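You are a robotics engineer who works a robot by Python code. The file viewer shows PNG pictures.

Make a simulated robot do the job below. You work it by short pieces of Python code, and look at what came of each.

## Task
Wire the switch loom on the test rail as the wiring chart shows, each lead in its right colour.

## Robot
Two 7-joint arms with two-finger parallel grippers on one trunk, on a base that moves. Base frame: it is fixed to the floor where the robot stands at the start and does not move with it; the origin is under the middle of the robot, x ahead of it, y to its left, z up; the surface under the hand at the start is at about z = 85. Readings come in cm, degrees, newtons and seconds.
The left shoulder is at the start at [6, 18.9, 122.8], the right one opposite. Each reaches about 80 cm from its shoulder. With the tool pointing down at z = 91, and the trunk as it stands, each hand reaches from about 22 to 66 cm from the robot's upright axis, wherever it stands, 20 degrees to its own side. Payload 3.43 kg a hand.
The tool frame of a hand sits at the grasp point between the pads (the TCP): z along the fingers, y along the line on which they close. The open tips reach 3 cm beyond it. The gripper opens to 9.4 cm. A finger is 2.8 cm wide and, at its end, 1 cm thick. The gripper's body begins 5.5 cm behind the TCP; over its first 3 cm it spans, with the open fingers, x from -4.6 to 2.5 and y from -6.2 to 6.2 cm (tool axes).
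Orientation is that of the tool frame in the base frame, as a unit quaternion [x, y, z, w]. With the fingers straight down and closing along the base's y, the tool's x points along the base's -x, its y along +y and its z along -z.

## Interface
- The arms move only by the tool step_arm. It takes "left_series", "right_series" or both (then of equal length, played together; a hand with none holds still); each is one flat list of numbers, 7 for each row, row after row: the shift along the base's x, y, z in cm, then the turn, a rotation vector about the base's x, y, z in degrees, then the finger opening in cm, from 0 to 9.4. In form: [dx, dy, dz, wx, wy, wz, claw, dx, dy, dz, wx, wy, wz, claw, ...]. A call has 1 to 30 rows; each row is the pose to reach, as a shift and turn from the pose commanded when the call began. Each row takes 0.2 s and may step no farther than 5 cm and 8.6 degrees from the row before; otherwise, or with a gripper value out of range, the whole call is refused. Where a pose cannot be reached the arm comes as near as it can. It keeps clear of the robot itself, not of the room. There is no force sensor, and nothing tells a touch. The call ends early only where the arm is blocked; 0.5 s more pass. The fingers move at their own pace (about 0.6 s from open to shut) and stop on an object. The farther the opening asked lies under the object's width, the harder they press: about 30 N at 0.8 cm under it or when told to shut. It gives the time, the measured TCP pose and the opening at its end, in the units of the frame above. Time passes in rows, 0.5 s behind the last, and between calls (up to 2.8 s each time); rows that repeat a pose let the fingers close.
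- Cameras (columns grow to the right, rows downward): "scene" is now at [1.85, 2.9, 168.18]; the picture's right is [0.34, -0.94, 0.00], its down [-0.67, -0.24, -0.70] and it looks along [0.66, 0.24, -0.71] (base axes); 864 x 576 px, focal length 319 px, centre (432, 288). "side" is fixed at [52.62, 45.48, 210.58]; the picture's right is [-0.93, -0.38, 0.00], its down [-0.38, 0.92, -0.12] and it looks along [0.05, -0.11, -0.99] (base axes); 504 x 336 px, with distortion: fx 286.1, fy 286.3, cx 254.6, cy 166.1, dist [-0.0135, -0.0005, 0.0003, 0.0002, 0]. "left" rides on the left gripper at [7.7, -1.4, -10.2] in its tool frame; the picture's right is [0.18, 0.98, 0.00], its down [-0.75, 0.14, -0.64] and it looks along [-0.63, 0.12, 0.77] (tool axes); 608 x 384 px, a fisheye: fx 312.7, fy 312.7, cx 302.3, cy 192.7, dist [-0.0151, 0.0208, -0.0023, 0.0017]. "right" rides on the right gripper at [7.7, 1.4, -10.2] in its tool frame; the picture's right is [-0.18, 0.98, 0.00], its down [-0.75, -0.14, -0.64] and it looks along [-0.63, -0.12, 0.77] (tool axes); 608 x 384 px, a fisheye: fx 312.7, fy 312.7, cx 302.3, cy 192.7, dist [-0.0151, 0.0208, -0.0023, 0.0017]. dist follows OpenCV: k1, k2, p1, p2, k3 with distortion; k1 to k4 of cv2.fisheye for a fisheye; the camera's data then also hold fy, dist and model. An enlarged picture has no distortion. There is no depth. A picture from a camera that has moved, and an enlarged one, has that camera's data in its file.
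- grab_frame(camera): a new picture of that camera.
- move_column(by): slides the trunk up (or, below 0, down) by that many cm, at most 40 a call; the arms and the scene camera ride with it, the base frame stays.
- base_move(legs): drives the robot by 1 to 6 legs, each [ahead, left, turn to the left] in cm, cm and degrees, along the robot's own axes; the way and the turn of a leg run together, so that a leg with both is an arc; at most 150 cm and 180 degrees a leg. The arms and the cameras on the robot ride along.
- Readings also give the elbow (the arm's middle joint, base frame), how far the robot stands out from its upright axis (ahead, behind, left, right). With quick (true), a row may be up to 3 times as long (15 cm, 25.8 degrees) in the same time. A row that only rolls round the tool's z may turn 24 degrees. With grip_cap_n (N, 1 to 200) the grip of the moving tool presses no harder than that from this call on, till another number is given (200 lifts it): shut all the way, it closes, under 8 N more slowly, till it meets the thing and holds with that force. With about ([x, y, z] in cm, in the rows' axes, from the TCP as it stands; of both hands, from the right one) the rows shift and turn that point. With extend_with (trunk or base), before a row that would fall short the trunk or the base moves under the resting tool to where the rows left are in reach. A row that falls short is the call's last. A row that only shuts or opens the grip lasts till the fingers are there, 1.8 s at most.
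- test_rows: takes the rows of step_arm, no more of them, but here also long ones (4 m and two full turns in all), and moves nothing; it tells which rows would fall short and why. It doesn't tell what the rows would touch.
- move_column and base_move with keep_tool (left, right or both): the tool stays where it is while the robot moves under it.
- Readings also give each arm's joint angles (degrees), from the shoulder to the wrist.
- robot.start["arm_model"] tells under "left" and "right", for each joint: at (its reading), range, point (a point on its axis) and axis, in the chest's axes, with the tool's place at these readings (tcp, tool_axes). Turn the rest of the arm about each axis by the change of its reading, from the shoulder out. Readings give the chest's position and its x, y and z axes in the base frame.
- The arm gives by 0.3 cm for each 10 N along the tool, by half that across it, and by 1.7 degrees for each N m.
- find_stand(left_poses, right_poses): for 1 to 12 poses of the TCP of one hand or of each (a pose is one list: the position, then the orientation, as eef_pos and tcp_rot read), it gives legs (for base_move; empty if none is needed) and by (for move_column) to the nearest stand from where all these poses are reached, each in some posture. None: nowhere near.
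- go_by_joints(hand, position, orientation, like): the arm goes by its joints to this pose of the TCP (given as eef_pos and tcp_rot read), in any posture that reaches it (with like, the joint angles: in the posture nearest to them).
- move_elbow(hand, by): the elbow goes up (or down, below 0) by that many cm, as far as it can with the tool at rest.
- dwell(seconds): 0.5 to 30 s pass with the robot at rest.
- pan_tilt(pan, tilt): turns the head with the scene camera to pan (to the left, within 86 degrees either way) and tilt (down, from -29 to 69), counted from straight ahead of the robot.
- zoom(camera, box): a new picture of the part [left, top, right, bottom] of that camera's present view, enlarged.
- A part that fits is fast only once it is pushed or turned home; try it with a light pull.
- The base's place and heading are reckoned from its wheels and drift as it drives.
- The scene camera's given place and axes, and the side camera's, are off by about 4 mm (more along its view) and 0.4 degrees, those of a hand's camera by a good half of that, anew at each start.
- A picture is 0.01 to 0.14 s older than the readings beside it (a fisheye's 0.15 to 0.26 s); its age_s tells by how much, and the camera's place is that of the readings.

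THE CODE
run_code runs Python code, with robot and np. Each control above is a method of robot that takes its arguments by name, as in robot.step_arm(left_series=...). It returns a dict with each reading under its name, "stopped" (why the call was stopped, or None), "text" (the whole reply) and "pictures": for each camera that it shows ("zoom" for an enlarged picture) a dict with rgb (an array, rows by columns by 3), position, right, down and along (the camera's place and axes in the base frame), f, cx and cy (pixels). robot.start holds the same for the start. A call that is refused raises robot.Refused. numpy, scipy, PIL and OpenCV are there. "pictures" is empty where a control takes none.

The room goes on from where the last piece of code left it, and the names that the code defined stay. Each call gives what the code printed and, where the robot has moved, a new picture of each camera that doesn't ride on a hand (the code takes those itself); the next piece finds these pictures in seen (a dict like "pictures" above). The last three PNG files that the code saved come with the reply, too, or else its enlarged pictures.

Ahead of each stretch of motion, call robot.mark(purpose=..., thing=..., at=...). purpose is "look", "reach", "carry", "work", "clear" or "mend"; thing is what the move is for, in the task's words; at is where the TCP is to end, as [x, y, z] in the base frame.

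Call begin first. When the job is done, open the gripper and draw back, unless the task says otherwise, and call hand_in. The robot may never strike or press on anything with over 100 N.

Request:
begin()

```text
The code runs in /workdir/runs/start0.
time_s: 0.0
left_eef_pos: [23.78, 50.0, 108.38]
left_tcp_rot: [0.0, 1.0, -0.001, 0.0]
left_gripper_width: 9.4
left_joint angles: [60.2, 16.6, 20.0, 106.7, 0.0, 36.7, -60.2]
left_elbow: [14.62, 33.47, 148.84]
right_eef_pos: [36.48, -19.4, 106.22]
right_tcp_rot: [0.0, 1.0, 0.0, -0.001]
right_gripper_width: 9.39
right_joint angles: [1.1, 12.8, 21.4, 119.6, 0.0, 26.3, -1.2]
right_elbow: [21.3, -19.08, 149.54]
trunk travel left (down, up): [-80.0, 19.0]
robot x, y, heading: [0.2, 0.3, -0.1]
stands out: [41.1, 23.0, 56.2, 25.6]
chest position: [0.07, 0.11, 122.7]
chest axes: [[1.0, 0.0, -0.0009], [0.0, 1.0, -0.0009], [0.0009, 0.0009, 1.0]]
head pan, tilt: [19.7, 45.6]
at 0 s; pictures: scene, side
```

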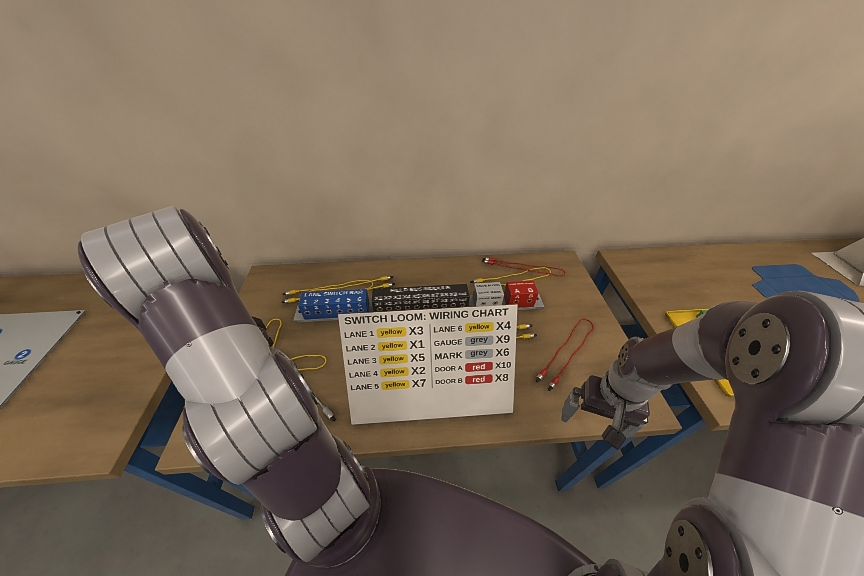

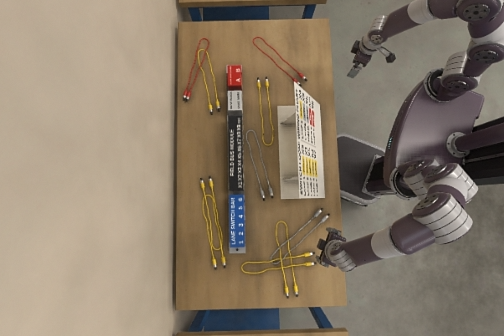

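```python
import json
s=robot.start
print(s.keys())
for k,v in s.items():
    if k not in('pictures',): print(k, v)
for k,v in s['pictures'].items():
    print(k,{a:(b if a!='rgb' else b.shape) for a,b in v.items()})
from PIL import Image
def save(p,name): Image.fromarray(p['rgb']).save(name)
z=robot.zoom(camera='scene',box=[270,240,570,440]); save(z['pictures']['zoom'],'a.png')
print({a:(b if a!='rgb' else b.shape) for a,b in z['pictures']['zoom'].items()})
z=robot.zoom(camera='side',box=[170,20,350,170]); save(z['pictures']['zoom'],'b.png')
z=robot.zoom(camera='side',box=[170,160,350,310]); save(z['pictures']['zoom'],'c.png')
print({a:(b if a!='rgb' else b.shape) for a,b in z['pictures']['zoom'].items()})
```

```text
dict_keys(['stopped', 'text', 'time_s', 'left_eef_pos', 'left_tcp_rot', 'left_gripper_width', 'left_joint angles', 'left_elbow', 'right_eef_pos', 'right_tcp_rot', 'right_gripper_width', 'right_joint angles', 'right_elbow', 'trunk travel left (down, up)', 'robot x, y, heading', 'stands out', 'chest position', 'chest axes', 'head pan, tilt', 'pictures', 'arm_model'])
stopped None
text time_s: 0.0
left_eef_pos: [23.78, 50.0, 108.38]
left_tcp_rot: [0.0, 1.0, -0.001, 0.0]
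left_gripper_width: 9.4
left_joint angles: [60.2, 16.6, 20.0, 106.7, 0.0, 36.7, -60.2]
left_elbow: [14.62, 33.47, 148.84]
right_eef_pos: [36.48, -19.4, 106.22]
right_tcp_rot: [0.0, 1.0, 0.0, -0.001]
right_gripper_width: 9.39
right_joint angles: [1.1, 12.8, 21.4, 119.6, 0.0, 26.3, -1.2]
right_elbow: [21.3, -19.08, 149.54]
trunk travel left (down, up): [-80.0, 19.0]
robot x, y, heading: [0.2, 0.3, -0.1]
stands out: [41.1, 23.0, 56.2, 25.6]
chest position: [0.07, 0.11, 122.7]
chest axes: [[1.0, 0.0, -0.0009], [0.0, 1.0, -0.0009], [0.0009, 0.0009, 1.0]]
head pan, tilt: [19.7, 45.6]
time_s 0.0
left_eef_pos [23.78, 50.0, 108.38]
left_tcp_rot [0.0, 1.0, -0.001, 0.0]
left_gripper_width 9.4
left_joint angles [60.2, 16.6, 20.0, 106.7, 0.0, 36.7, -60.2]
left_elbow [14.62, 33.47, 148.84]
right_eef_pos [36.48, -19.4, 106.22]
right_tcp_rot [0.0, 1.0, 0.0, -0.001]
right_gripper_width 9.39
right_joint angles [1.1, 12.8, 21.4, 119.6, 0.0, 26.3, -1.2]
right_elbow [21.3, -19.08, 149.54]
trunk travel left (down, up) [-80.0, 19.0]
robot x, y, heading [0.2, 0.3, -0.1]
stands out [41.1, 23.0, 56.2, 25.6]
chest position [0.07, 0.11, 122.7]
chest axes [[1.0, 0.0, -0.0009], [0.0, 1.0, -0.0009], [0.0009, 0.0009, 1.0]]
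head pan, tilt [19.7, 45.6]
arm_model {'left': {'at': [60.16, 16.62, 20.02, 106.7, 0.0, 36.67, -60.16], 'range': [[-129.0, 129.0], [-18.0, 155.0], [-26.0, 95.0], [2.0, 147.0], [-164.0, 164.0], [-115.0, 55.0], [-172.0, 172.0]], 'point': [[5.9, 18.79, -9.94], [5.89, 18.78, 0.06], [8.14, 22.7, 15.28], [14.22, 33.33, 25.96], [18.18, 40.23, 21.1], [23.66, 49.77, 6.36], [23.67, 49.77, -0.64]], 'axis': [[-0.0009, -0.0009, 1.0], [-0.8674, 0.4975, -0.0003], [-0.8674, 0.4975, -0.0003], [-0.8674, 0.4975, -0.0003], [-0.2978, -0.5187, 0.8014], [-0.8674, 0.4975, -0.0003], [-0.0009, -0.0008, 1.0]], 'slides': [False, False, False, False, False, False, False], 'tcp': [23.68, 49.78, -14.14], 'tool_axes': [[-1.0, 0.0, -0.0009], [0.0, 1.0, 0.0008], [0.0009, 0.0008, -1.0]]}, 'right': {'at': [1.15, 12.77, 21.4, 119.56, 0.0, 26.27, -1.16], 'range': [[-129.0, 129.0], [-18.0, 155.0], [-26.0, 95.0], [2.0, 147.0], [-164.0, 164.0], [-115.0, 55.0], [-172.0, 172.0]], 'point': [[5.9, -18.98, -9.97], [5.89, -18.99, 0.03], [9.39, -19.07, 15.52], [21.16, -19.32, 26.71], [28.11, -19.45, 20.49], [36.26, -19.6, 4.0], [36.26, -19.59, -3.0]], 'axis': [[0.0009, 0.0009, -1.0], [0.02, 0.9998, 0.0009], [0.02, 0.9998, 0.0009], [0.02, 0.9998, 0.0009], [0.4432, -0.0081, -0.8964], [0.0201, 0.9998, 0.0009], [0.0008, 0.0009, -1.0]], 'slides': [False, False, False, False, False, False, False], 'tcp': [36.27, -19.58, -16.5], 'tool_axes': [[-1.0, -0.0001, -0.0008], [-0.0001, 1.0, 0.0009], [0.0008, 0.0009, -1.0]]}}
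scene {'position': array([  1.85,   2.9 , 168.18]), 'right': array([ 3.370e-01, -9.415e-01,  5.000e-04]), 'down': array([-0.6731, -0.2413, -0.6991]), 'along': array([ 0.6583,  0.2353, -0.715 ]), 'f': 318.7, 'cx': 432.0, 'cy': 288.0, 'age_s': 0.129, 'rgb': (576, 864, 3)}
right {'position': array([ 28.79, -17.92, 116.49]), 'right': array([ 0.186 ,  0.9825, -0.002 ]), 'down': array([ 0.7542, -0.1414,  0.6413]), 'along': array([ 0.6298, -0.1208, -0.7673]), 'f': 312.7, 'cx': 302.3, 'cy': 192.7, 'fy': 312.7, 'dist': array([-0.0151,  0.0208, -0.0023,  0.0017]), 'model': 'fisheye', 'age_s': 0.238, 'rgb': (384, 608, 3)}
left {'position': array([ 16.35,  48.68, 118.67]), 'right': array([-1.833e-01,  9.831e-01, -4.000e-04]), 'down': array([0.7539, 0.1408, 0.6417]), 'along': array([ 0.6309,  0.1173, -0.767 ]), 'f': 312.7, 'cx': 302.3, 'cy': 192.7, 'fy': 312.7, 'dist': array([-0.0151,  0.0208, -0.0023,  0.0017]), 'model': 'fisheye', 'age_s': 0.209, 'rgb': (384, 608, 3)}
side {'position': array([ 52.62,  45.48, 210.58]), 'right': array([-0.9256, -0.3784,  0.    ]), 'down': array([-0.3756,  0.9186, -0.1232]), 'along': array([ 0.0466, -0.114 , -0.9924]), 'f': 286.1, 'cx': 254.6, 'cy': 166.1, 'fy': 286.3, 'dist': array([-0.0135, -0.0005,  0.0003,  0.0002,  0.    ]), 'model': 'radial', 'age_s': 0.136, 'rgb': (336, 504, 3)}
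{'position': array([  1.85,   2.9 , 168.18]), 'right': array([ 3.370e-01, -9.415e-01,  5.000e-04]), 'down': array([-0.6731, -0.2413, -0.6991]), 'along': array([ 0.6583,  0.2353, -0.715 ]), 'f': 917.9, 'cx': 466.6, 'cy': 138.2, 'age_s': 0.129, 'rgb': (576, 864, 3)}
{'position': array([ 52.62,  45.48, 210.58]), 'right': array([-0.9256, -0.3784,  0.    ]), 'down': array([-0.3756,  0.9186, -0.1232]), 'along': array([ 0.0466, -0.114 , -0.9924]), 'f': 630.6, 'cx': 240.1, 'cy': 13.4, 'age_s': 0.136, 'rgb': (332, 504, 3)}
at 0 s; pictures: a.png, b.png, c.png
```

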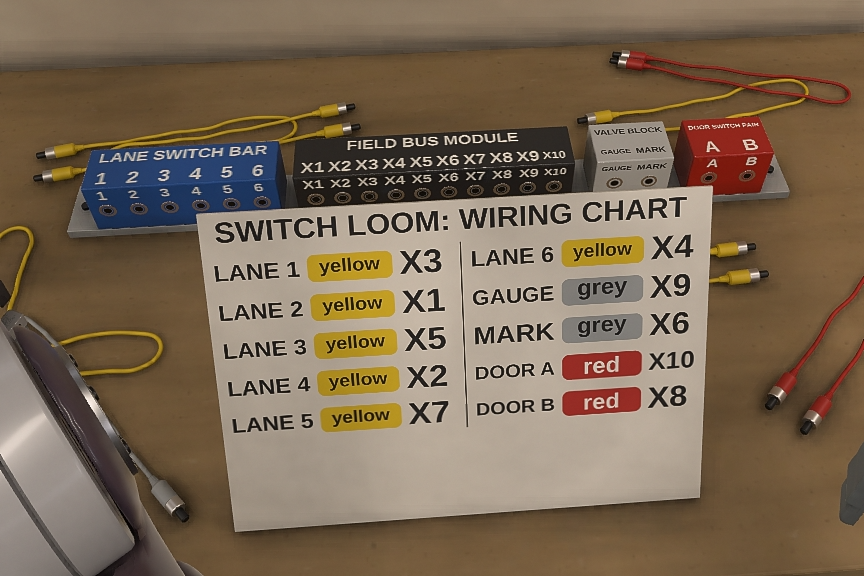

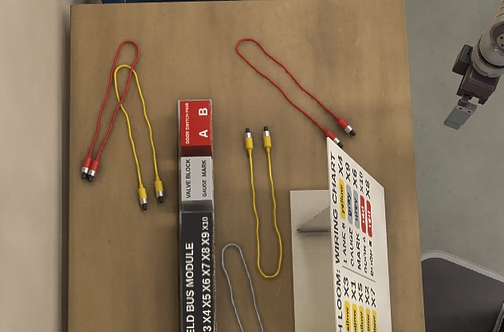

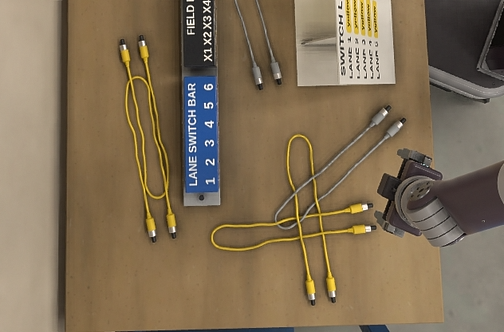

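```python
def zs(cam,box,name):
    z=robot.zoom(camera=cam,box=box)['pictures']['zoom']; save(z,name); return z
Z1=zs('scene',[275,265,419,361],'a.png')
Z2=zs('scene',[410,245,554,341],'b.png')
Z3=zs('scene',[490,310,634,406],'c.png')
```

```text
at 0 s; pictures: a.png, b.png, c.png
```

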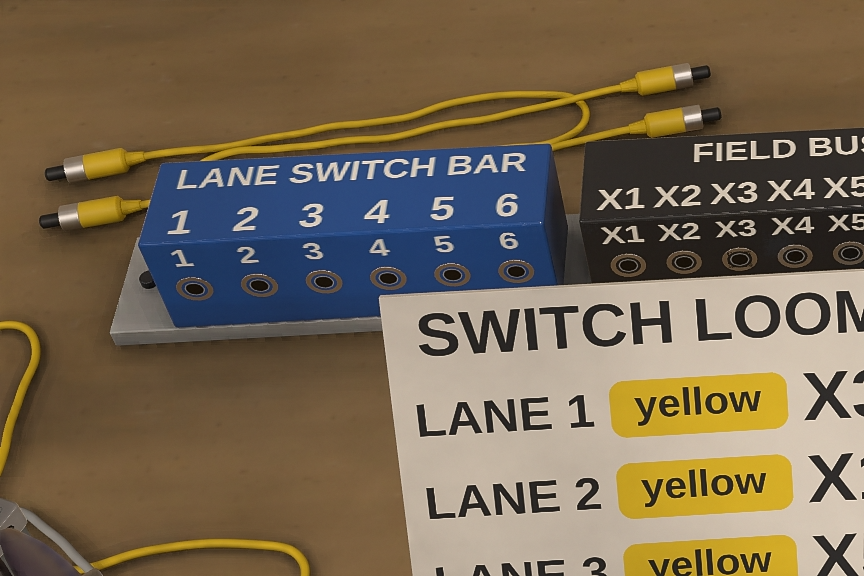

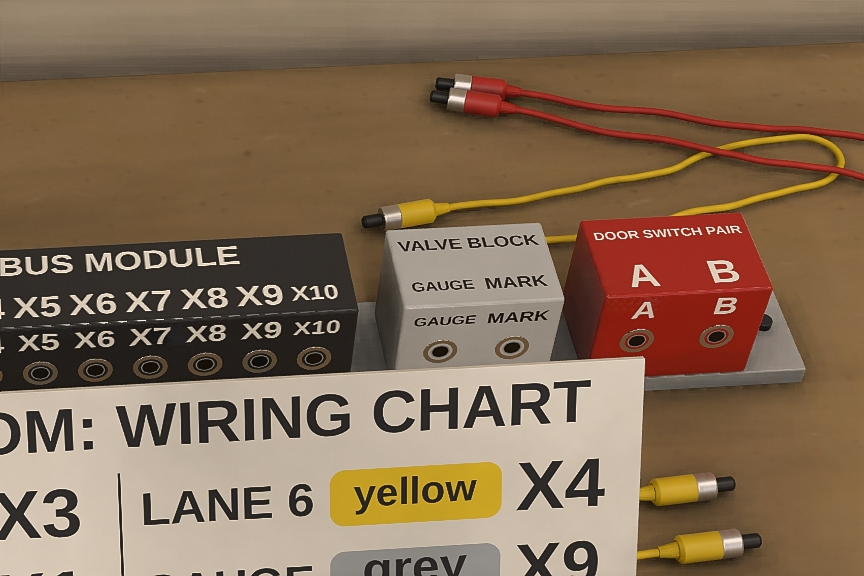

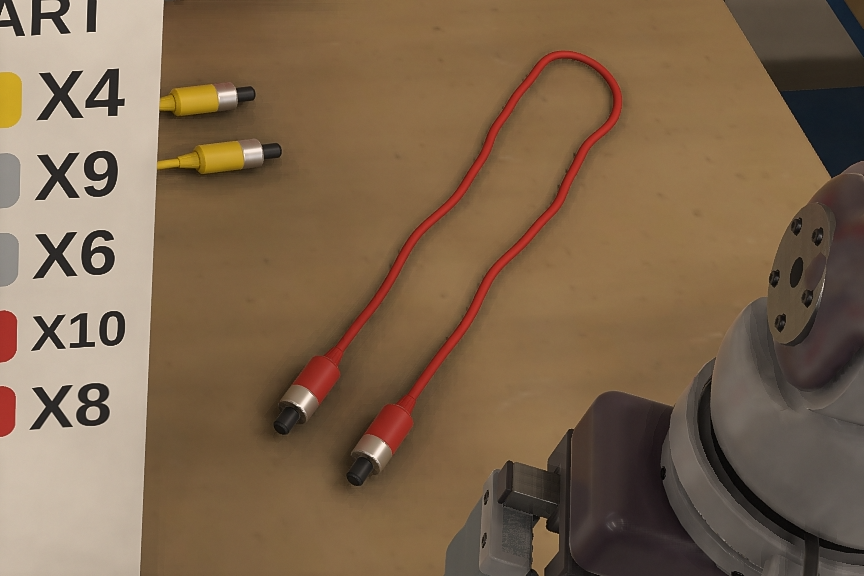

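```python
L=robot.grab_frame(camera='left')['pictures']['left']; save(L,'a.png')
R=robot.grab_frame(camera='right')['pictures']['right']; save(R,'b.png')
S=robot.grab_frame(camera='side')['pictures']['side']; Image.fromarray(S['rgb']).resize((1512,1008),Image.LANCZOS).save('c.png')
```

```text
at 0 s; pictures: a.png, b.png, c.png
```

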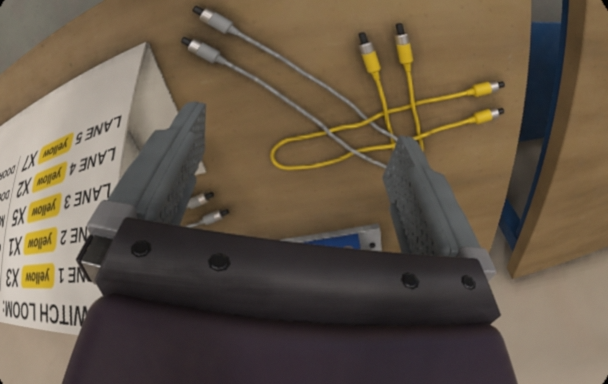

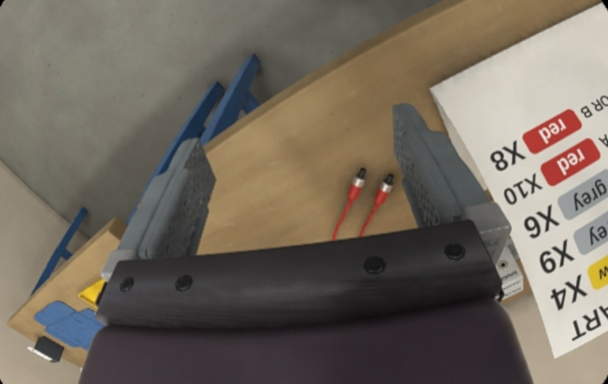

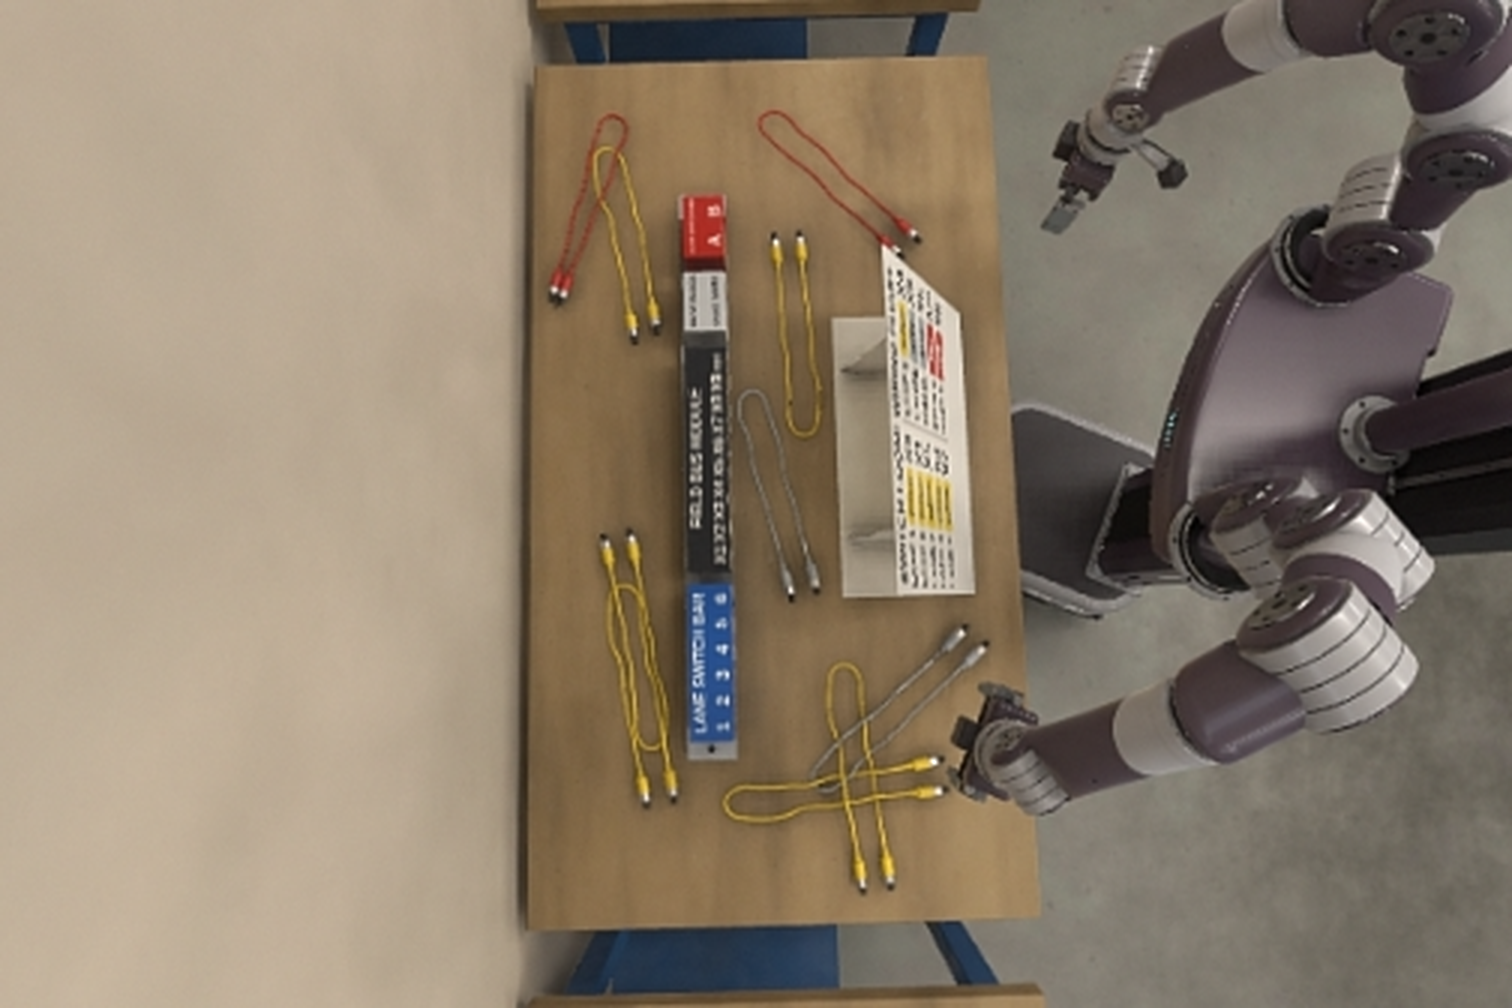

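```python
import cv2
from scipy.spatial.transform import Rotation as Rot
def ray(p,u,v):
    f=p['f']; fy=p.get('fy',f)
    K=np.array([[f,0,p['cx']],[0,fy,p['cy']],[0,0,1.]])
    if p.get('model')=='fisheye':
        xd=(u-p['cx'])/f; yd=(v-p['cy'])/fy; td=np.hypot(xd,yd); k=p['dist']; t=td
        for _ in range(20):
            g=t*(1+k[0]*t**2+k[1]*t**4+k[2]*t**6+k[3]*t**8)-td
            t-=g/(1+3*k[0]*t**2+5*k[1]*t**4+7*k[2]*t**6+9*k[3]*t**8)
        s=np.sin(t)/max(td,1e-9); c=np.array([xd*s,yd*s,np.cos(t)])
    elif p.get('model')=='radial':
        x,y=cv2.undistortPoints(np.array([[[u,v]]],float),K,np.array(p['dist']))[0,0]; c=np.array([x,y,1])
    else: c=np.array([(u-p['cx'])/f,(v-p['cy'])/fy,1])
    d=c[0]*np.array(p['right'])+c[1]*np.array(p['down'])+c[2]*np.array(p['along'])
    return np.array(p['position'],float), d/np.linalg.norm(d)
def proj(p,X):
    X=np.asarray(X,float); d=X-np.array(p['position'])
    x=d@np.array(p['right']); y=d@np.array(p['down']); z=d@np.array(p['along'])
    f=p['f']; fy=p.get('fy',f)
    if p.get('model')=='fisheye':
        r=np.hypot(x,y); t=np.arctan2(r,z); k=p['dist']; td=t*(1+k[0]*t**2+k[1]*t**4+k[2]*t**6+k[3]*t**8)
        a=x*td/np.maximum(r,1e-9); b=y*td/np.maximum(r,1e-9)
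    elif p.get('model')=='radial':
        a=x/z;b=y/z;r2=a*a+b*b;k=p['dist'];g=1+k[0]*r2+k[1]*r2**2+k[4]*r2**3
        a,b=a*g+2*k[2]*a*b+k[3]*(r2+2*a*a), b*g+k[2]*(r2+2*b*b)+2*k[3]*a*b
    else: a=x/z;b=y/z
    return np.stack([f*a+p['cx'],fy*b+p['cy']],-1)
def onz(p,u,v,z):
    o,d=ray(p,u,v); return o+d*(z-o[2])/d[2]
def tri(*obs):
    A=np.zeros((3,3));b=np.zeros(3);rs=[]
    for p,u,v in obs:
        o,d=ray(p,u,v);M=np.eye(3)-np.outer(d,d);A+=M;b+=M@o;rs.append((o,M))
    X=np.linalg.solve(A,b); return X,[round(float(np.linalg.norm(M@(X-o))),2) for o,M in rs]
np.set_printoptions(precision=2,suppress=True,linewidth=160)
S1=zs('side',[210,170,294,254],'a.png')
S2=zs('side',[210,50,294,134],'b.png')
S3=zs('side',[220,75,346,205],'c.png')
print(S1['rgb'].shape,S3['rgb'].shape)
```

```text
(332, 504, 3) (332, 504, 3)
at 0 s; pictures: a.png, b.png, c.png
```

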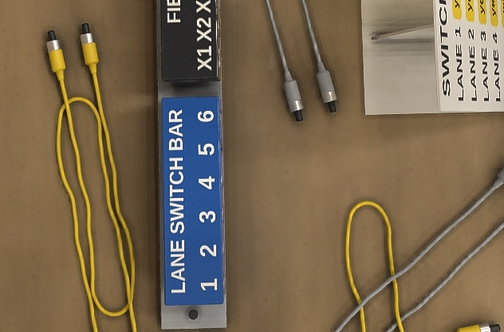

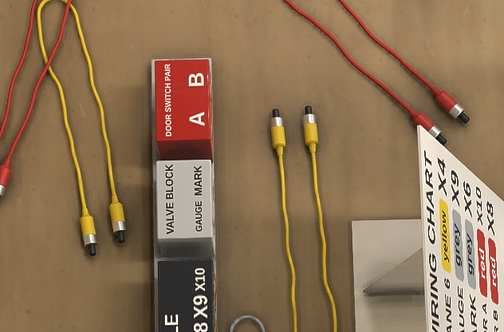

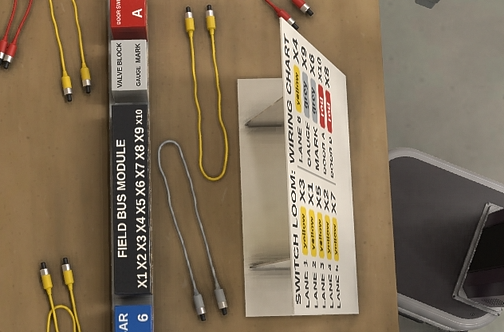

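```python
Z0=zs('scene',[270,240,570,440],'a.png')
pts={
'blue top front left':((Z1,139,245),(S1,223,304)),
'blue top back left':((Z1,159,163),(S1,165,305)),
'blue top back right':((Z1,552,144),(S1,162,98)),
'blue top front right':((Z1,542,222),(S1,219,97)),
'red top front right':((Z2,772,288),(S2,209,59)),
'red top back right':((Z2,742,212),(S2,155,60)),
'red top front left':((Z2,605,296),(S2,211,140)),
'chart top left':((Z0,197,214),(S3,292,316)),
'chart top right':((Z0,712,186),(S3,278,15)),
'chart bot left':((Z0,235,531),(S3,360,315)),
'chart bot right':((Z0,700,497),(S3,346,74)),
'ytip1':((Z2,735,483),(S2,276,108)),
'ytip2':((Z2,761,540),(S2,308,106)),
'ytipb1':((Z1,710,72),(S1,51,30)),
'ytipb2':((Z1,721,114),(S1,84,23)),
'rail front left':((Z1,110,334),(S1,227,328)),
}
P={}
for k,o in pts.items():
    P[k],e=tri(*o); print(k,P[k],e)
```

```text
blue top front left [49.34 63.74 93.61] [0.21, 0.21]
blue top back left [54.63 66.12 93.73] [0.33, 0.33]
blue top back right [63.07 47.05 93.63] [0.24, 0.24]
blue top front right [57.65 44.73 93.85] [0.25, 0.25]
red top front right [79.93 -5.96 93.94] [0.36, 0.36]
red top back right [85.37 -3.69 93.88] [0.33, 0.33]
red top front left [76.2   2.42 94.01] [0.29, 0.29]
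chart top left [ 38.83  38.92 111.51] [0.06, 0.06]
chart top right [ 55.91   0.37 111.57] [0.4, 0.4]
chart bot left [24.82 32.68 86.48] [0.01, 0.01]
chart bot right [41.74 -5.54 86.66] [0.37, 0.37]
ytip1 [72.21 -6.62 86.66] [0.37, 0.37]
ytip2 [68.93 -8.35 86.55] [0.31, 0.31]
ytipb1 [77.89 44.98 86.43] [0.35, 0.35]
ytipb2 [74.86 42.88 86.31] [0.34, 0.34]
rail front left [47.81 66.94 86.72] [0.2, 0.2]
at 0 s; pictures: a.png
```

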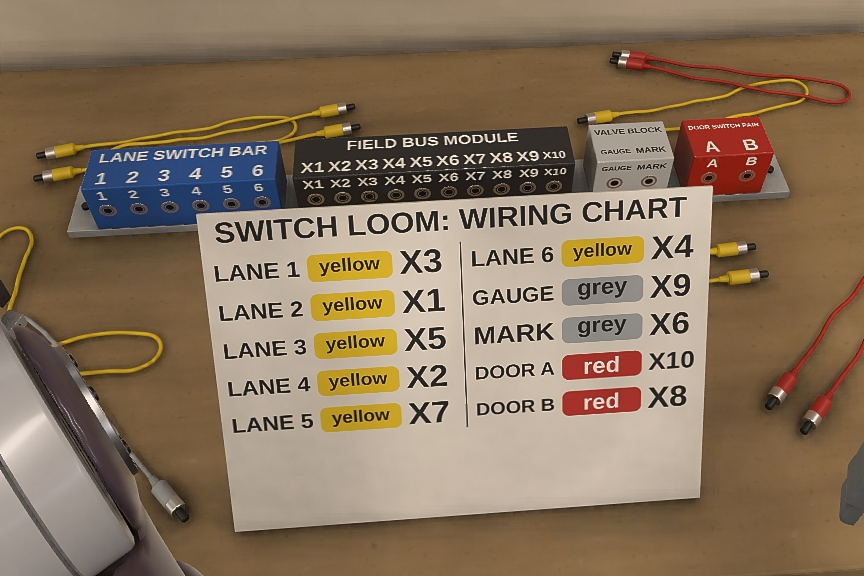

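```python
TH=np.radians(23.7)
A_=np.array([np.cos(TH),np.sin(TH),0]);B_=np.array([-np.sin(TH),np.cos(TH),0]);Zv=np.array([0,0,1.])
RT=np.stack([A_,B_,Zv],1)
def toT(X): return np.asarray(X)@RT
def frT(x): return np.asarray(x)@RT.T
for k in P: print(k,toT(P[k]))
from PIL import ImageDraw
def topview(pics,z,a0,a1,b0,b1,sc=10,name='a.png',grid=10):
    H=int((a1-a0)*sc);W=int((b1-b0)*sc)
    aa=a1-(np.arange(H)+.5)/sc; bb=b1-(np.arange(W)+.5)/sc
    G=np.stack(np.broadcast_arrays(aa[:,None],bb[None,:],np.array(z)),-1)
    X=frT(G); out=np.zeros((H,W,3),np.uint8)
    for p in pics:
        uv=proj(p,X).astype(np.float32); h,w=p['rgb'].shape[:2]
        m=(uv[...,0]>=0)&(uv[...,0]<w-1)&(uv[...,1]>=0)&(uv[...,1]<h-1)
        im=cv2.remap(p['rgb'],uv[...,0],uv[...,1],cv2.INTER_CUBIC); out[m]=im[m]
    im=Image.fromarray(out); d=ImageDraw.Draw(im,'RGBA')
    if grid:
        for a in np.arange(np.ceil(a0/grid)*grid,a1,grid):
            y=(a1-a)*sc; d.line([0,y,W,y],fill=(0,255,255,60)); d.text((2,y),'%g'%a,fill=(255,255,255))
        for b in np.arange(np.ceil(b0/grid)*grid,b1,grid):
            x=(b1-b)*sc; d.line([x,0,x,H],fill=(0,255,255,60)); d.text((x+2,2),'%g'%b,fill=(255,255,255))
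    if name: im.save(name)
    return out
def sidetiles():
    ps=[]
    for x in (168,258):
        for y in (15,75,135,195,255):
            ps.append(robot.zoom(camera='side',box=[x,y,x+96,y+64])['pictures']['zoom'])
    return ps
tiles=sidetiles()
topview([robot.start['pictures']['side']]+tiles,86.2,20,102,-70,70,sc=11,name='a.png')
zs('side',[324,90,504,210],'b.png');
```

```text
blue top front left [70.8  38.53 93.61]
blue top back left [76.6  38.58 93.73]
blue top back right [76.66 17.73 93.63]
blue top front right [70.77 17.79 93.85]
red top front right [ 70.79 -37.59  93.94]
red top back right [ 76.69 -37.69  93.88]
red top front left [ 70.74 -28.41  94.01]
chart top left [ 51.2   20.03 111.51]
chart top right [ 51.34 -22.13 111.57]
chart bot left [35.86 19.95 86.48]
chart bot right [ 36.   -21.85  86.66]
ytip1 [ 63.46 -35.09  86.66]
ytip2 [ 59.76 -35.35  86.55]
ytipb1 [89.4   9.88 86.43]
ytipb2 [85.78  9.18 86.31]
rail front left [70.69 42.08 86.72]
at 0 s; pictures: a.png, b.png
```

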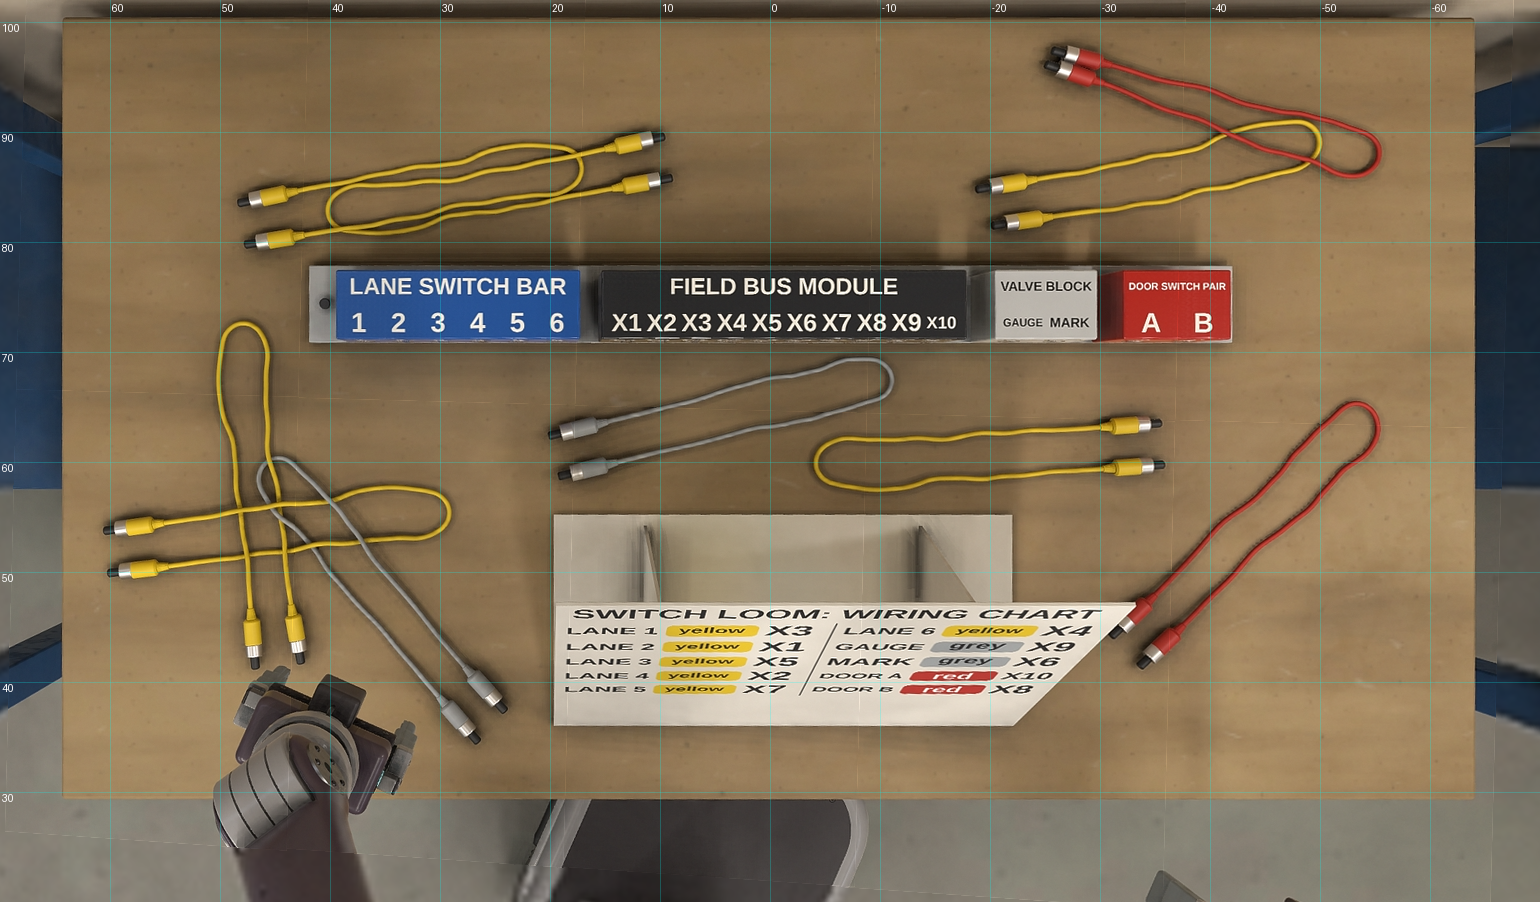

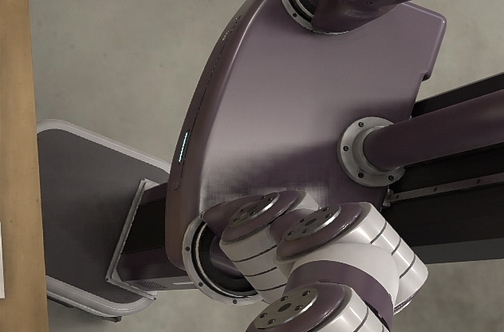

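```python
C1=zs('side',[330,125,450,205],'a.png'); Image.fromarray(C1['rgb']).resize((1512,996),Image.LANCZOS).save('a.png')
C2=zs('side',[340,0,504,110],'b.png'); Image.fromarray(C2['rgb']).resize((1512,996),Image.LANCZOS).save('b.png')
C3=zs('scene',[60,190,640,576],'c.png')
print(C2['rgb'].shape)
```

```text
(332, 504, 3)
at 0 s; pictures: a.png, b.png, c.png
```

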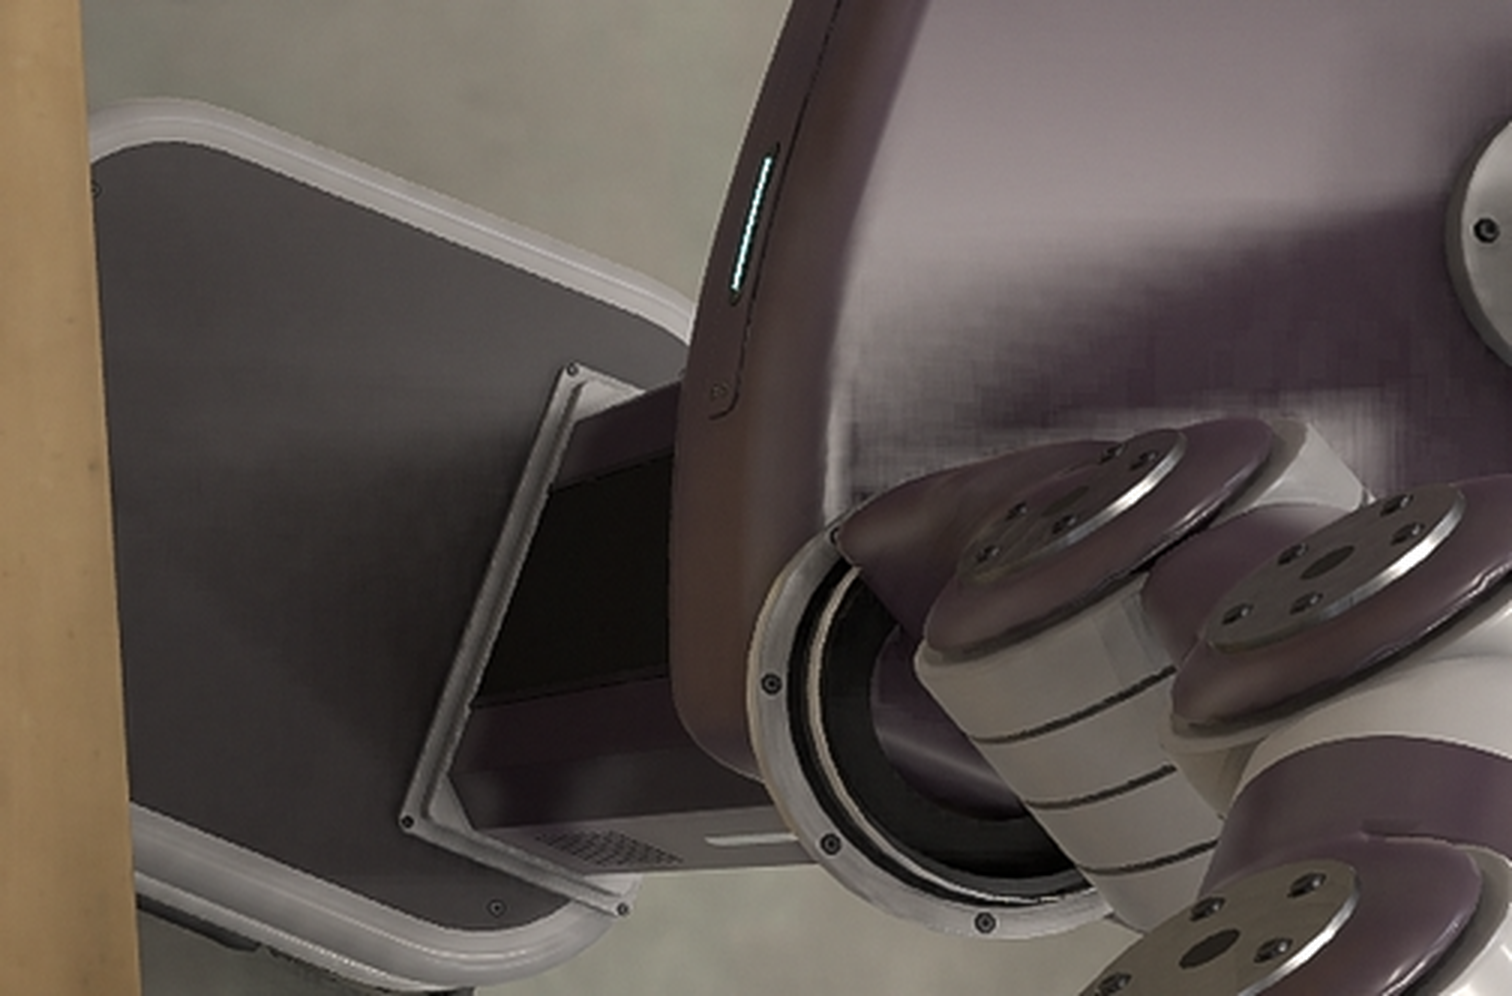

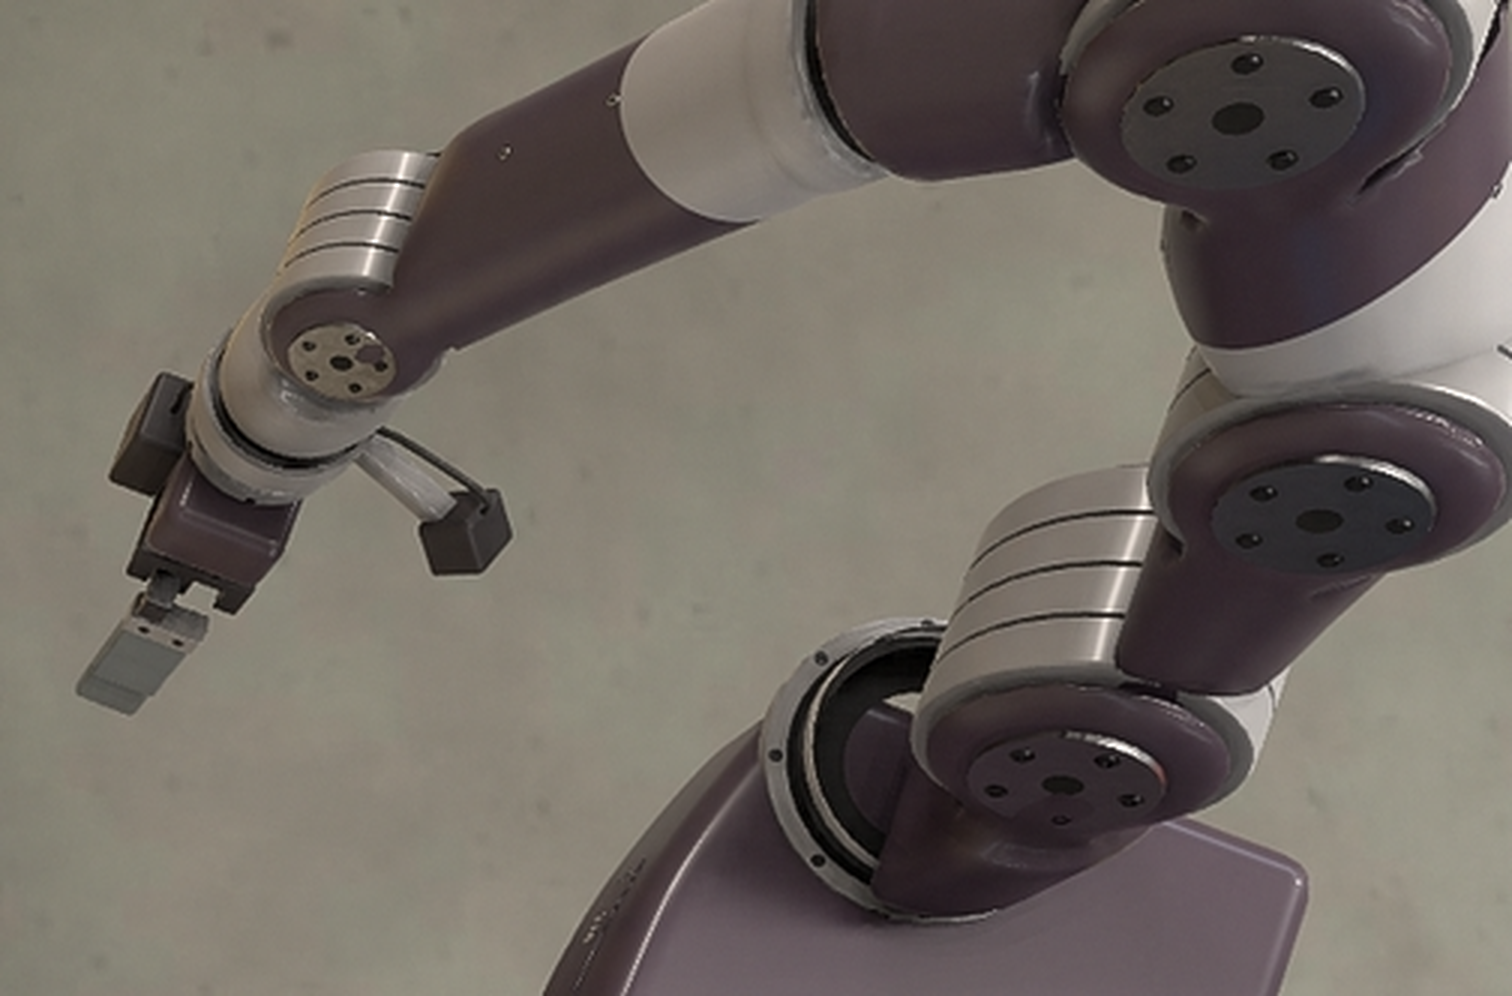

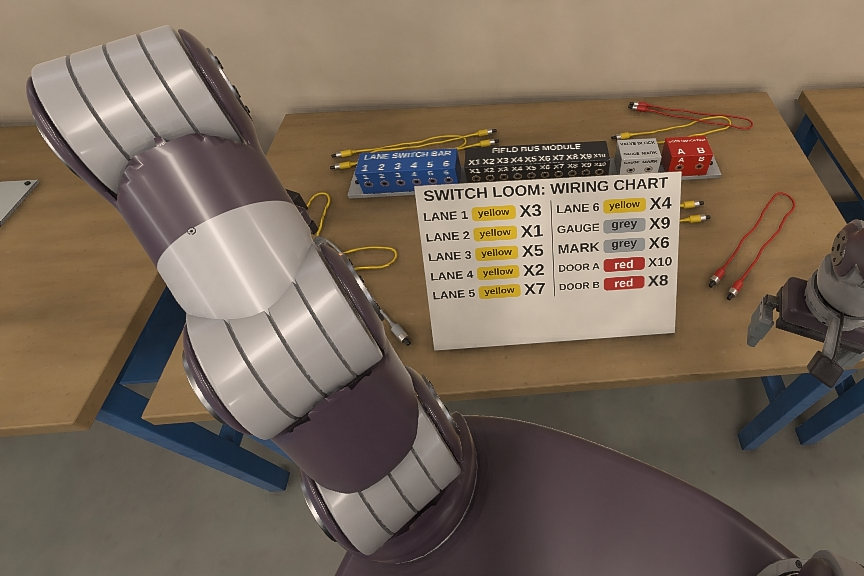

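```python
for z in (15,20,25,30,35):
    print(z,onz(C1,572/3,370/3,z),onz(C1,408/3,822/3,z),onz(C1,623/3,908/3,z),onz(C1,95/3,190/3,z),onz(C1,496/3,907/3,z))
print('chest top edge (scene)')
for u,v in [(480,416),(550,428),(620,457),(700,496),(780,540)]: print(onz(C3,u,v,112.2))
print('side top edge')
for u,v in [(920,10),(880,130),(845,270),(835,400),(835,500)]: print(onz(C1,u/3,v/3,112.5))
for z in (104,100,96,92):
    print(z,[onz(C1,u/3,v/3,z)[:2] for u,v in [(792,5),(740,160),(700,290),(675,450),(670,700),(700,755)]])
print('led',[ (z,onz(C1,752/3,222/3,z)) for z in (108,104,100,96)])
```

```text
15 [-12.85 -16.13  15.  ] [-12.81  11.14  15.  ] [-25.33  11.11  15.  ] [ 15.42 -15.67  15.  ] [-18.85  13.7   15.  ]
20 [-11.17 -14.56  20.  ] [-11.14  12.02  20.  ] [-23.33  11.99  20.  ] [ 16.37 -14.11  20.  ] [-17.02  14.51  20.  ]
25 [ -9.5  -12.98  25.  ] [-9.46 12.9  25.  ] [-21.34  12.87  25.  ] [ 17.33 -12.54  25.  ] [-15.19  15.33  25.  ]
30 [ -7.83 -11.41  30.  ] [-7.79 13.77 30.  ] [-19.35  13.75  30.  ] [ 18.28 -10.98  30.  ] [-13.37  16.14  30.  ]
35 [-6.15 -9.83 35.  ] [-6.12 14.65 35.  ] [-17.35  14.63  35.  ] [19.23 -9.42 35.  ] [-11.54  16.95  35.  ]
chest top edge (scene)
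[ 13.15  15.28 112.2 ]
[ 14.59   7.9  112.2 ]
[ 14.54   0.38 112.2 ]
[ 14.02  -7.63 112.2 ]
[ 13.16 -14.94 112.2 ]
side top edge
[ 14.05   1.04 112.5 ]
[ 13.99   4.78 112.5 ]
[ 13.61   8.97 112.5 ]
[ 12.68  12.6  112.5 ]
[ 11.77  15.28 112.5 ]
104 [array([14.42, -1.47]), array([14.32,  3.77]), array([14.14,  8.08]), array([13.23, 13.05]), array([10.88, 20.32]), array([ 9.5 , 21.54])]
100 [array([12.99, -3.23]), array([12.89,  2.21]), array([12.69,  6.68]), array([11.75, 11.83]), array([ 9.31, 19.37]), array([ 7.88, 20.65])]
96 [array([11.56, -4.99]), array([11.45,  0.64]), array([11.25,  5.27]), array([10.27, 10.62]), array([ 7.75, 18.43]), array([ 6.27, 19.75])]
92 [array([10.12, -6.76]), array([10.01, -0.93]), array([9.8 , 3.87]), array([8.79, 9.4 ]), array([ 6.18, 17.48]), array([ 4.65, 18.85])]
led [(108, array([ 14.83,   6.97, 108.  ])), (104, array([ 13.35,   5.47, 104.  ])), (100, array([ 11.88,   3.97, 100.  ])), (96, array([10.4 ,  2.47, 96.  ]))]
at 0 s; pictures: none, as the robot has not moved
```

```python
D1=zs('side',[170,236,350,336],'a.png'); Image.fromarray(D1['rgb']).resize((1008,664),Image.LANCZOS).save('a.png')
D2=zs('scene',[520,230,740,500],'b.png')
D3=zs('scene',[90,330,330,540],'c.png')
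print(D1['rgb'].shape,D2['rgb'].shape,D3['rgb'].shape)
s0=robot.start['pictures']['side']
for z in (15,20,25,30,40,60,80): print(z,toT(onz(s0,836/3,955/3,z)),toT(onz(s0,615/3,955/3,z)),toT(onz(s0,806/3,40/3,z)),toT(onz(s0,610/3,40/3,z)))
```

```text
(332, 504, 3) (576, 864, 3) (576, 864, 3)
15 [52.79 95.98 15.  ] [100.55  94.8   15.  ] [  52.53 -117.49   15.  ] [ 100.95 -118.8    15.  ]
20 [53.14 94.05 20.  ] [99.68 92.9  20.  ] [  52.88 -113.97   20.  ] [ 100.06 -115.23   20.  ]
25 [53.49 92.12 25.  ] [98.81 91.   25.  ] [  53.24 -110.44   25.  ] [  99.18 -111.67   25.  ]
30 [53.84 90.19 30.  ] [97.94 89.1  30.  ] [  53.59 -106.91   30.  ] [  98.3  -108.11   30.  ]
40 [54.54 86.33 40.  ] [96.19 85.3  40.  ] [ 54.31 -99.85  40.  ] [  96.54 -100.99   40.  ]
60 [55.93 78.61 60.  ] [92.71 77.7  60.  ] [ 55.73 -85.74  60.  ] [ 93.01 -86.75  60.  ]
80 [57.33 70.89 80.  ] [89.22 70.1  80.  ] [ 57.16 -71.63  80.  ] [ 89.49 -72.5   80.  ]
at 0 s; pictures: a.png, b.png, c.png
```

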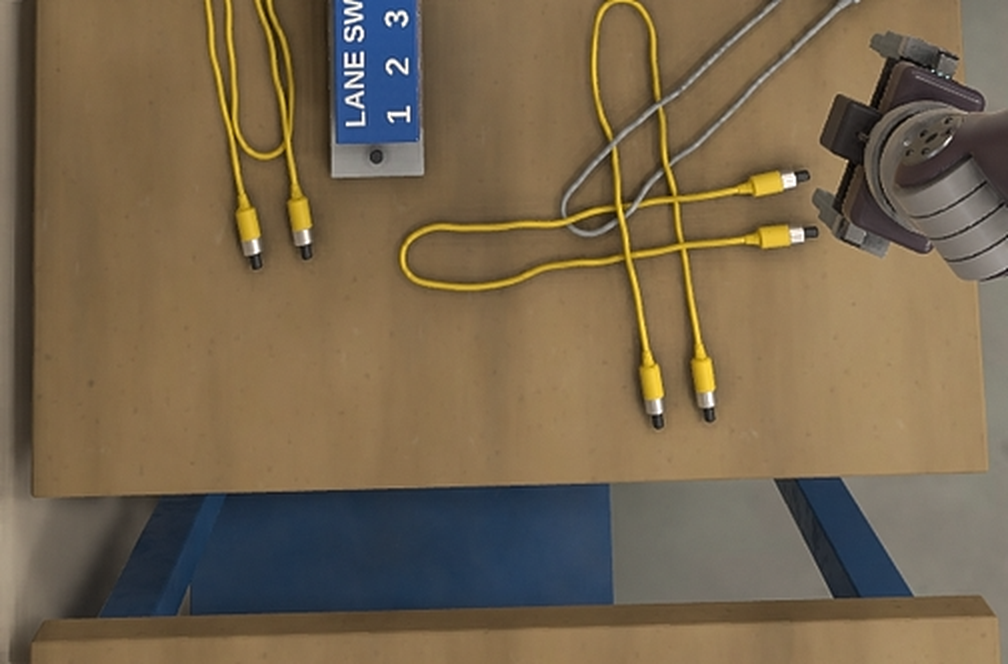

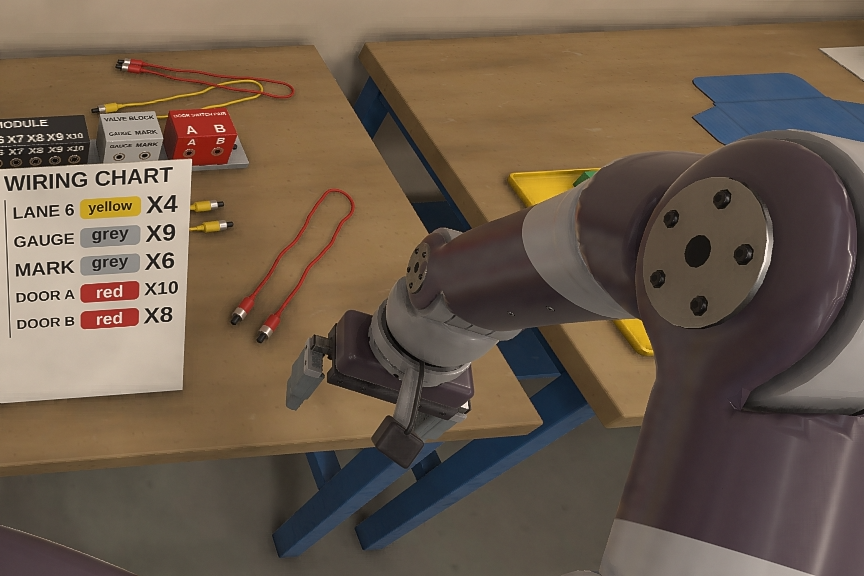

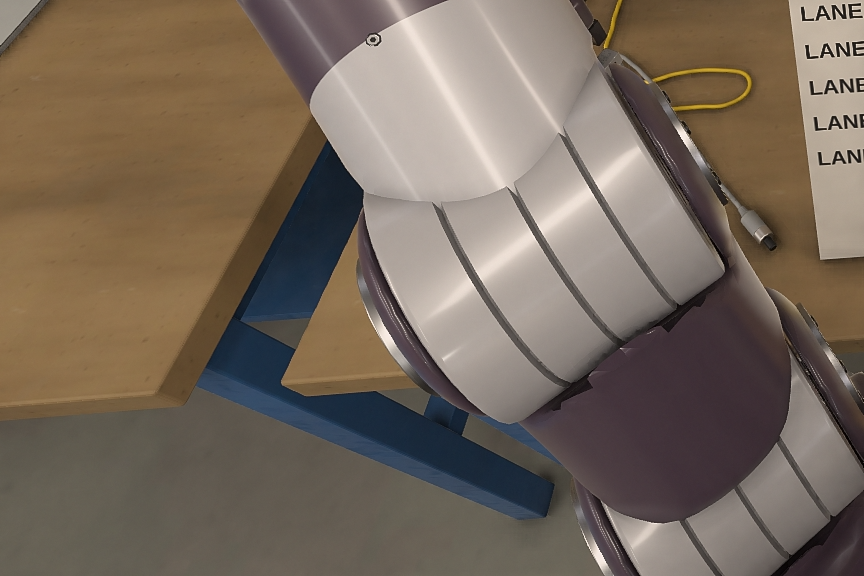

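```python
AM=robot.start['arm_model']
def fk(hand,q):
    m=AM[hand]; R=np.eye(3); t=np.zeros(3); pts=[];axs=[]
    for i in range(7):
        p=np.array(m['point'][i]); ax=np.array(m['axis'][i]); ax/=np.linalg.norm(ax)
        pts.append(R@p+t); axs.append(R@ax)
        Ri=Rot.from_rotvec(ax*np.radians(q[i]-m['at'][i])).as_matrix()
        t=R@(p-Ri@p)+t; R=R@Ri
    return R@np.array(m['tcp'])+t, R@np.array(m['tool_axes']).T, np.array(pts), np.array(axs)
from scipy.optimize import minimize
rg=np.array(AM['right']['range'])
def maxreach(dz,tilt):
    def pose(x): return fk('right',[0,x[0],x[1],x[2],0,x[3],0])
    cons=[{'type':'eq','fun':lambda x:pose(x)[0][2]-dz},{'type':'eq','fun':lambda x:100*(pose(x)[1][0,2]-np.sin(np.radians(tilt)))}]
    r=minimize(lambda x:-pose(x)[0][0],[70,5,60,45],constraints=cons,bounds=[rg[1],rg[2],rg[3],rg[5]],method='SLSQP')
    return round(-r.fun-5.9,1),r.x.round(0)
for up in (0,4,7,10):
    for tz in (88.3,92.8):
        print(up,tz,[maxreach(tz-122.7-up,t) for t in (0,10,20)])
E1=zs('left',[330,70,470,190],'a.png')
E2=zs('side',[250,220,334,276],'b.png'); Image.fromarray(E2['rgb']).resize((1008,664),Image.LANCZOS).save('b.png')
E3=zs('scene',[275,265,400,315],'c.png')
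```

```text
0 88.3 [(np.float64(56.2), array([ 92., -12.,  45.,  55.])), (np.float64(61.1), array([101., -12.,  27.,  55.])), (np.float64(64.4), array([105., -12.,  20.,  48.]))]
0 92.8 [(np.float64(56.1), array([ 84., -12.,  53.,  55.])), (np.float64(61.6), array([ 93., -12.,  35.,  55.])), (np.float64(65.4), array([100., -12.,  20.,  52.]))]
4 88.3 [(np.float64(55.8), array([ 99., -12.,  38.,  55.])), (np.float64(60.1), array([108., -12.,  20.,  55.])), (np.float64(63.2), array([109., -12.,  20.,  44.]))]
4 92.8 [(np.float64(56.2), array([ 91., -12.,  46.,  55.])), (np.float64(61.2), array([100., -12.,  28.,  55.])), (np.float64(64.6), array([104., -12.,  20.,  48.]))]
7 88.3 [(np.float64(55.2), array([105., -12.,  32.,  55.])), (np.float64(59.0), array([111., -12.,  20.,  52.])), (np.float64(62.1), array([112., -12.,  20.,  41.]))]
7 92.8 [(np.float64(56.0), array([ 97., -12.,  41.,  55.])), (np.float64(60.5), array([105., -12.,  22.,  55.])), (np.float64(63.7), array([107., -12.,  20.,  45.]))]
10 88.3 [(np.float64(54.2), array([111., -12.,  27.,  55.])), (np.float64(57.8), array([114., -12.,  20.,  49.])), (np.float64(60.8), array([115., -12.,  20.,  38.]))]
10 92.8 [(np.float64(55.5), array([102., -12.,  35.,  55.])), (np.float64(59.6), array([109., -12.,  20.,  53.])), (np.float64(62.7), array([110., -12.,  20.,  42.]))]
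at 0 s; pictures: a.png, b.png, c.png
```

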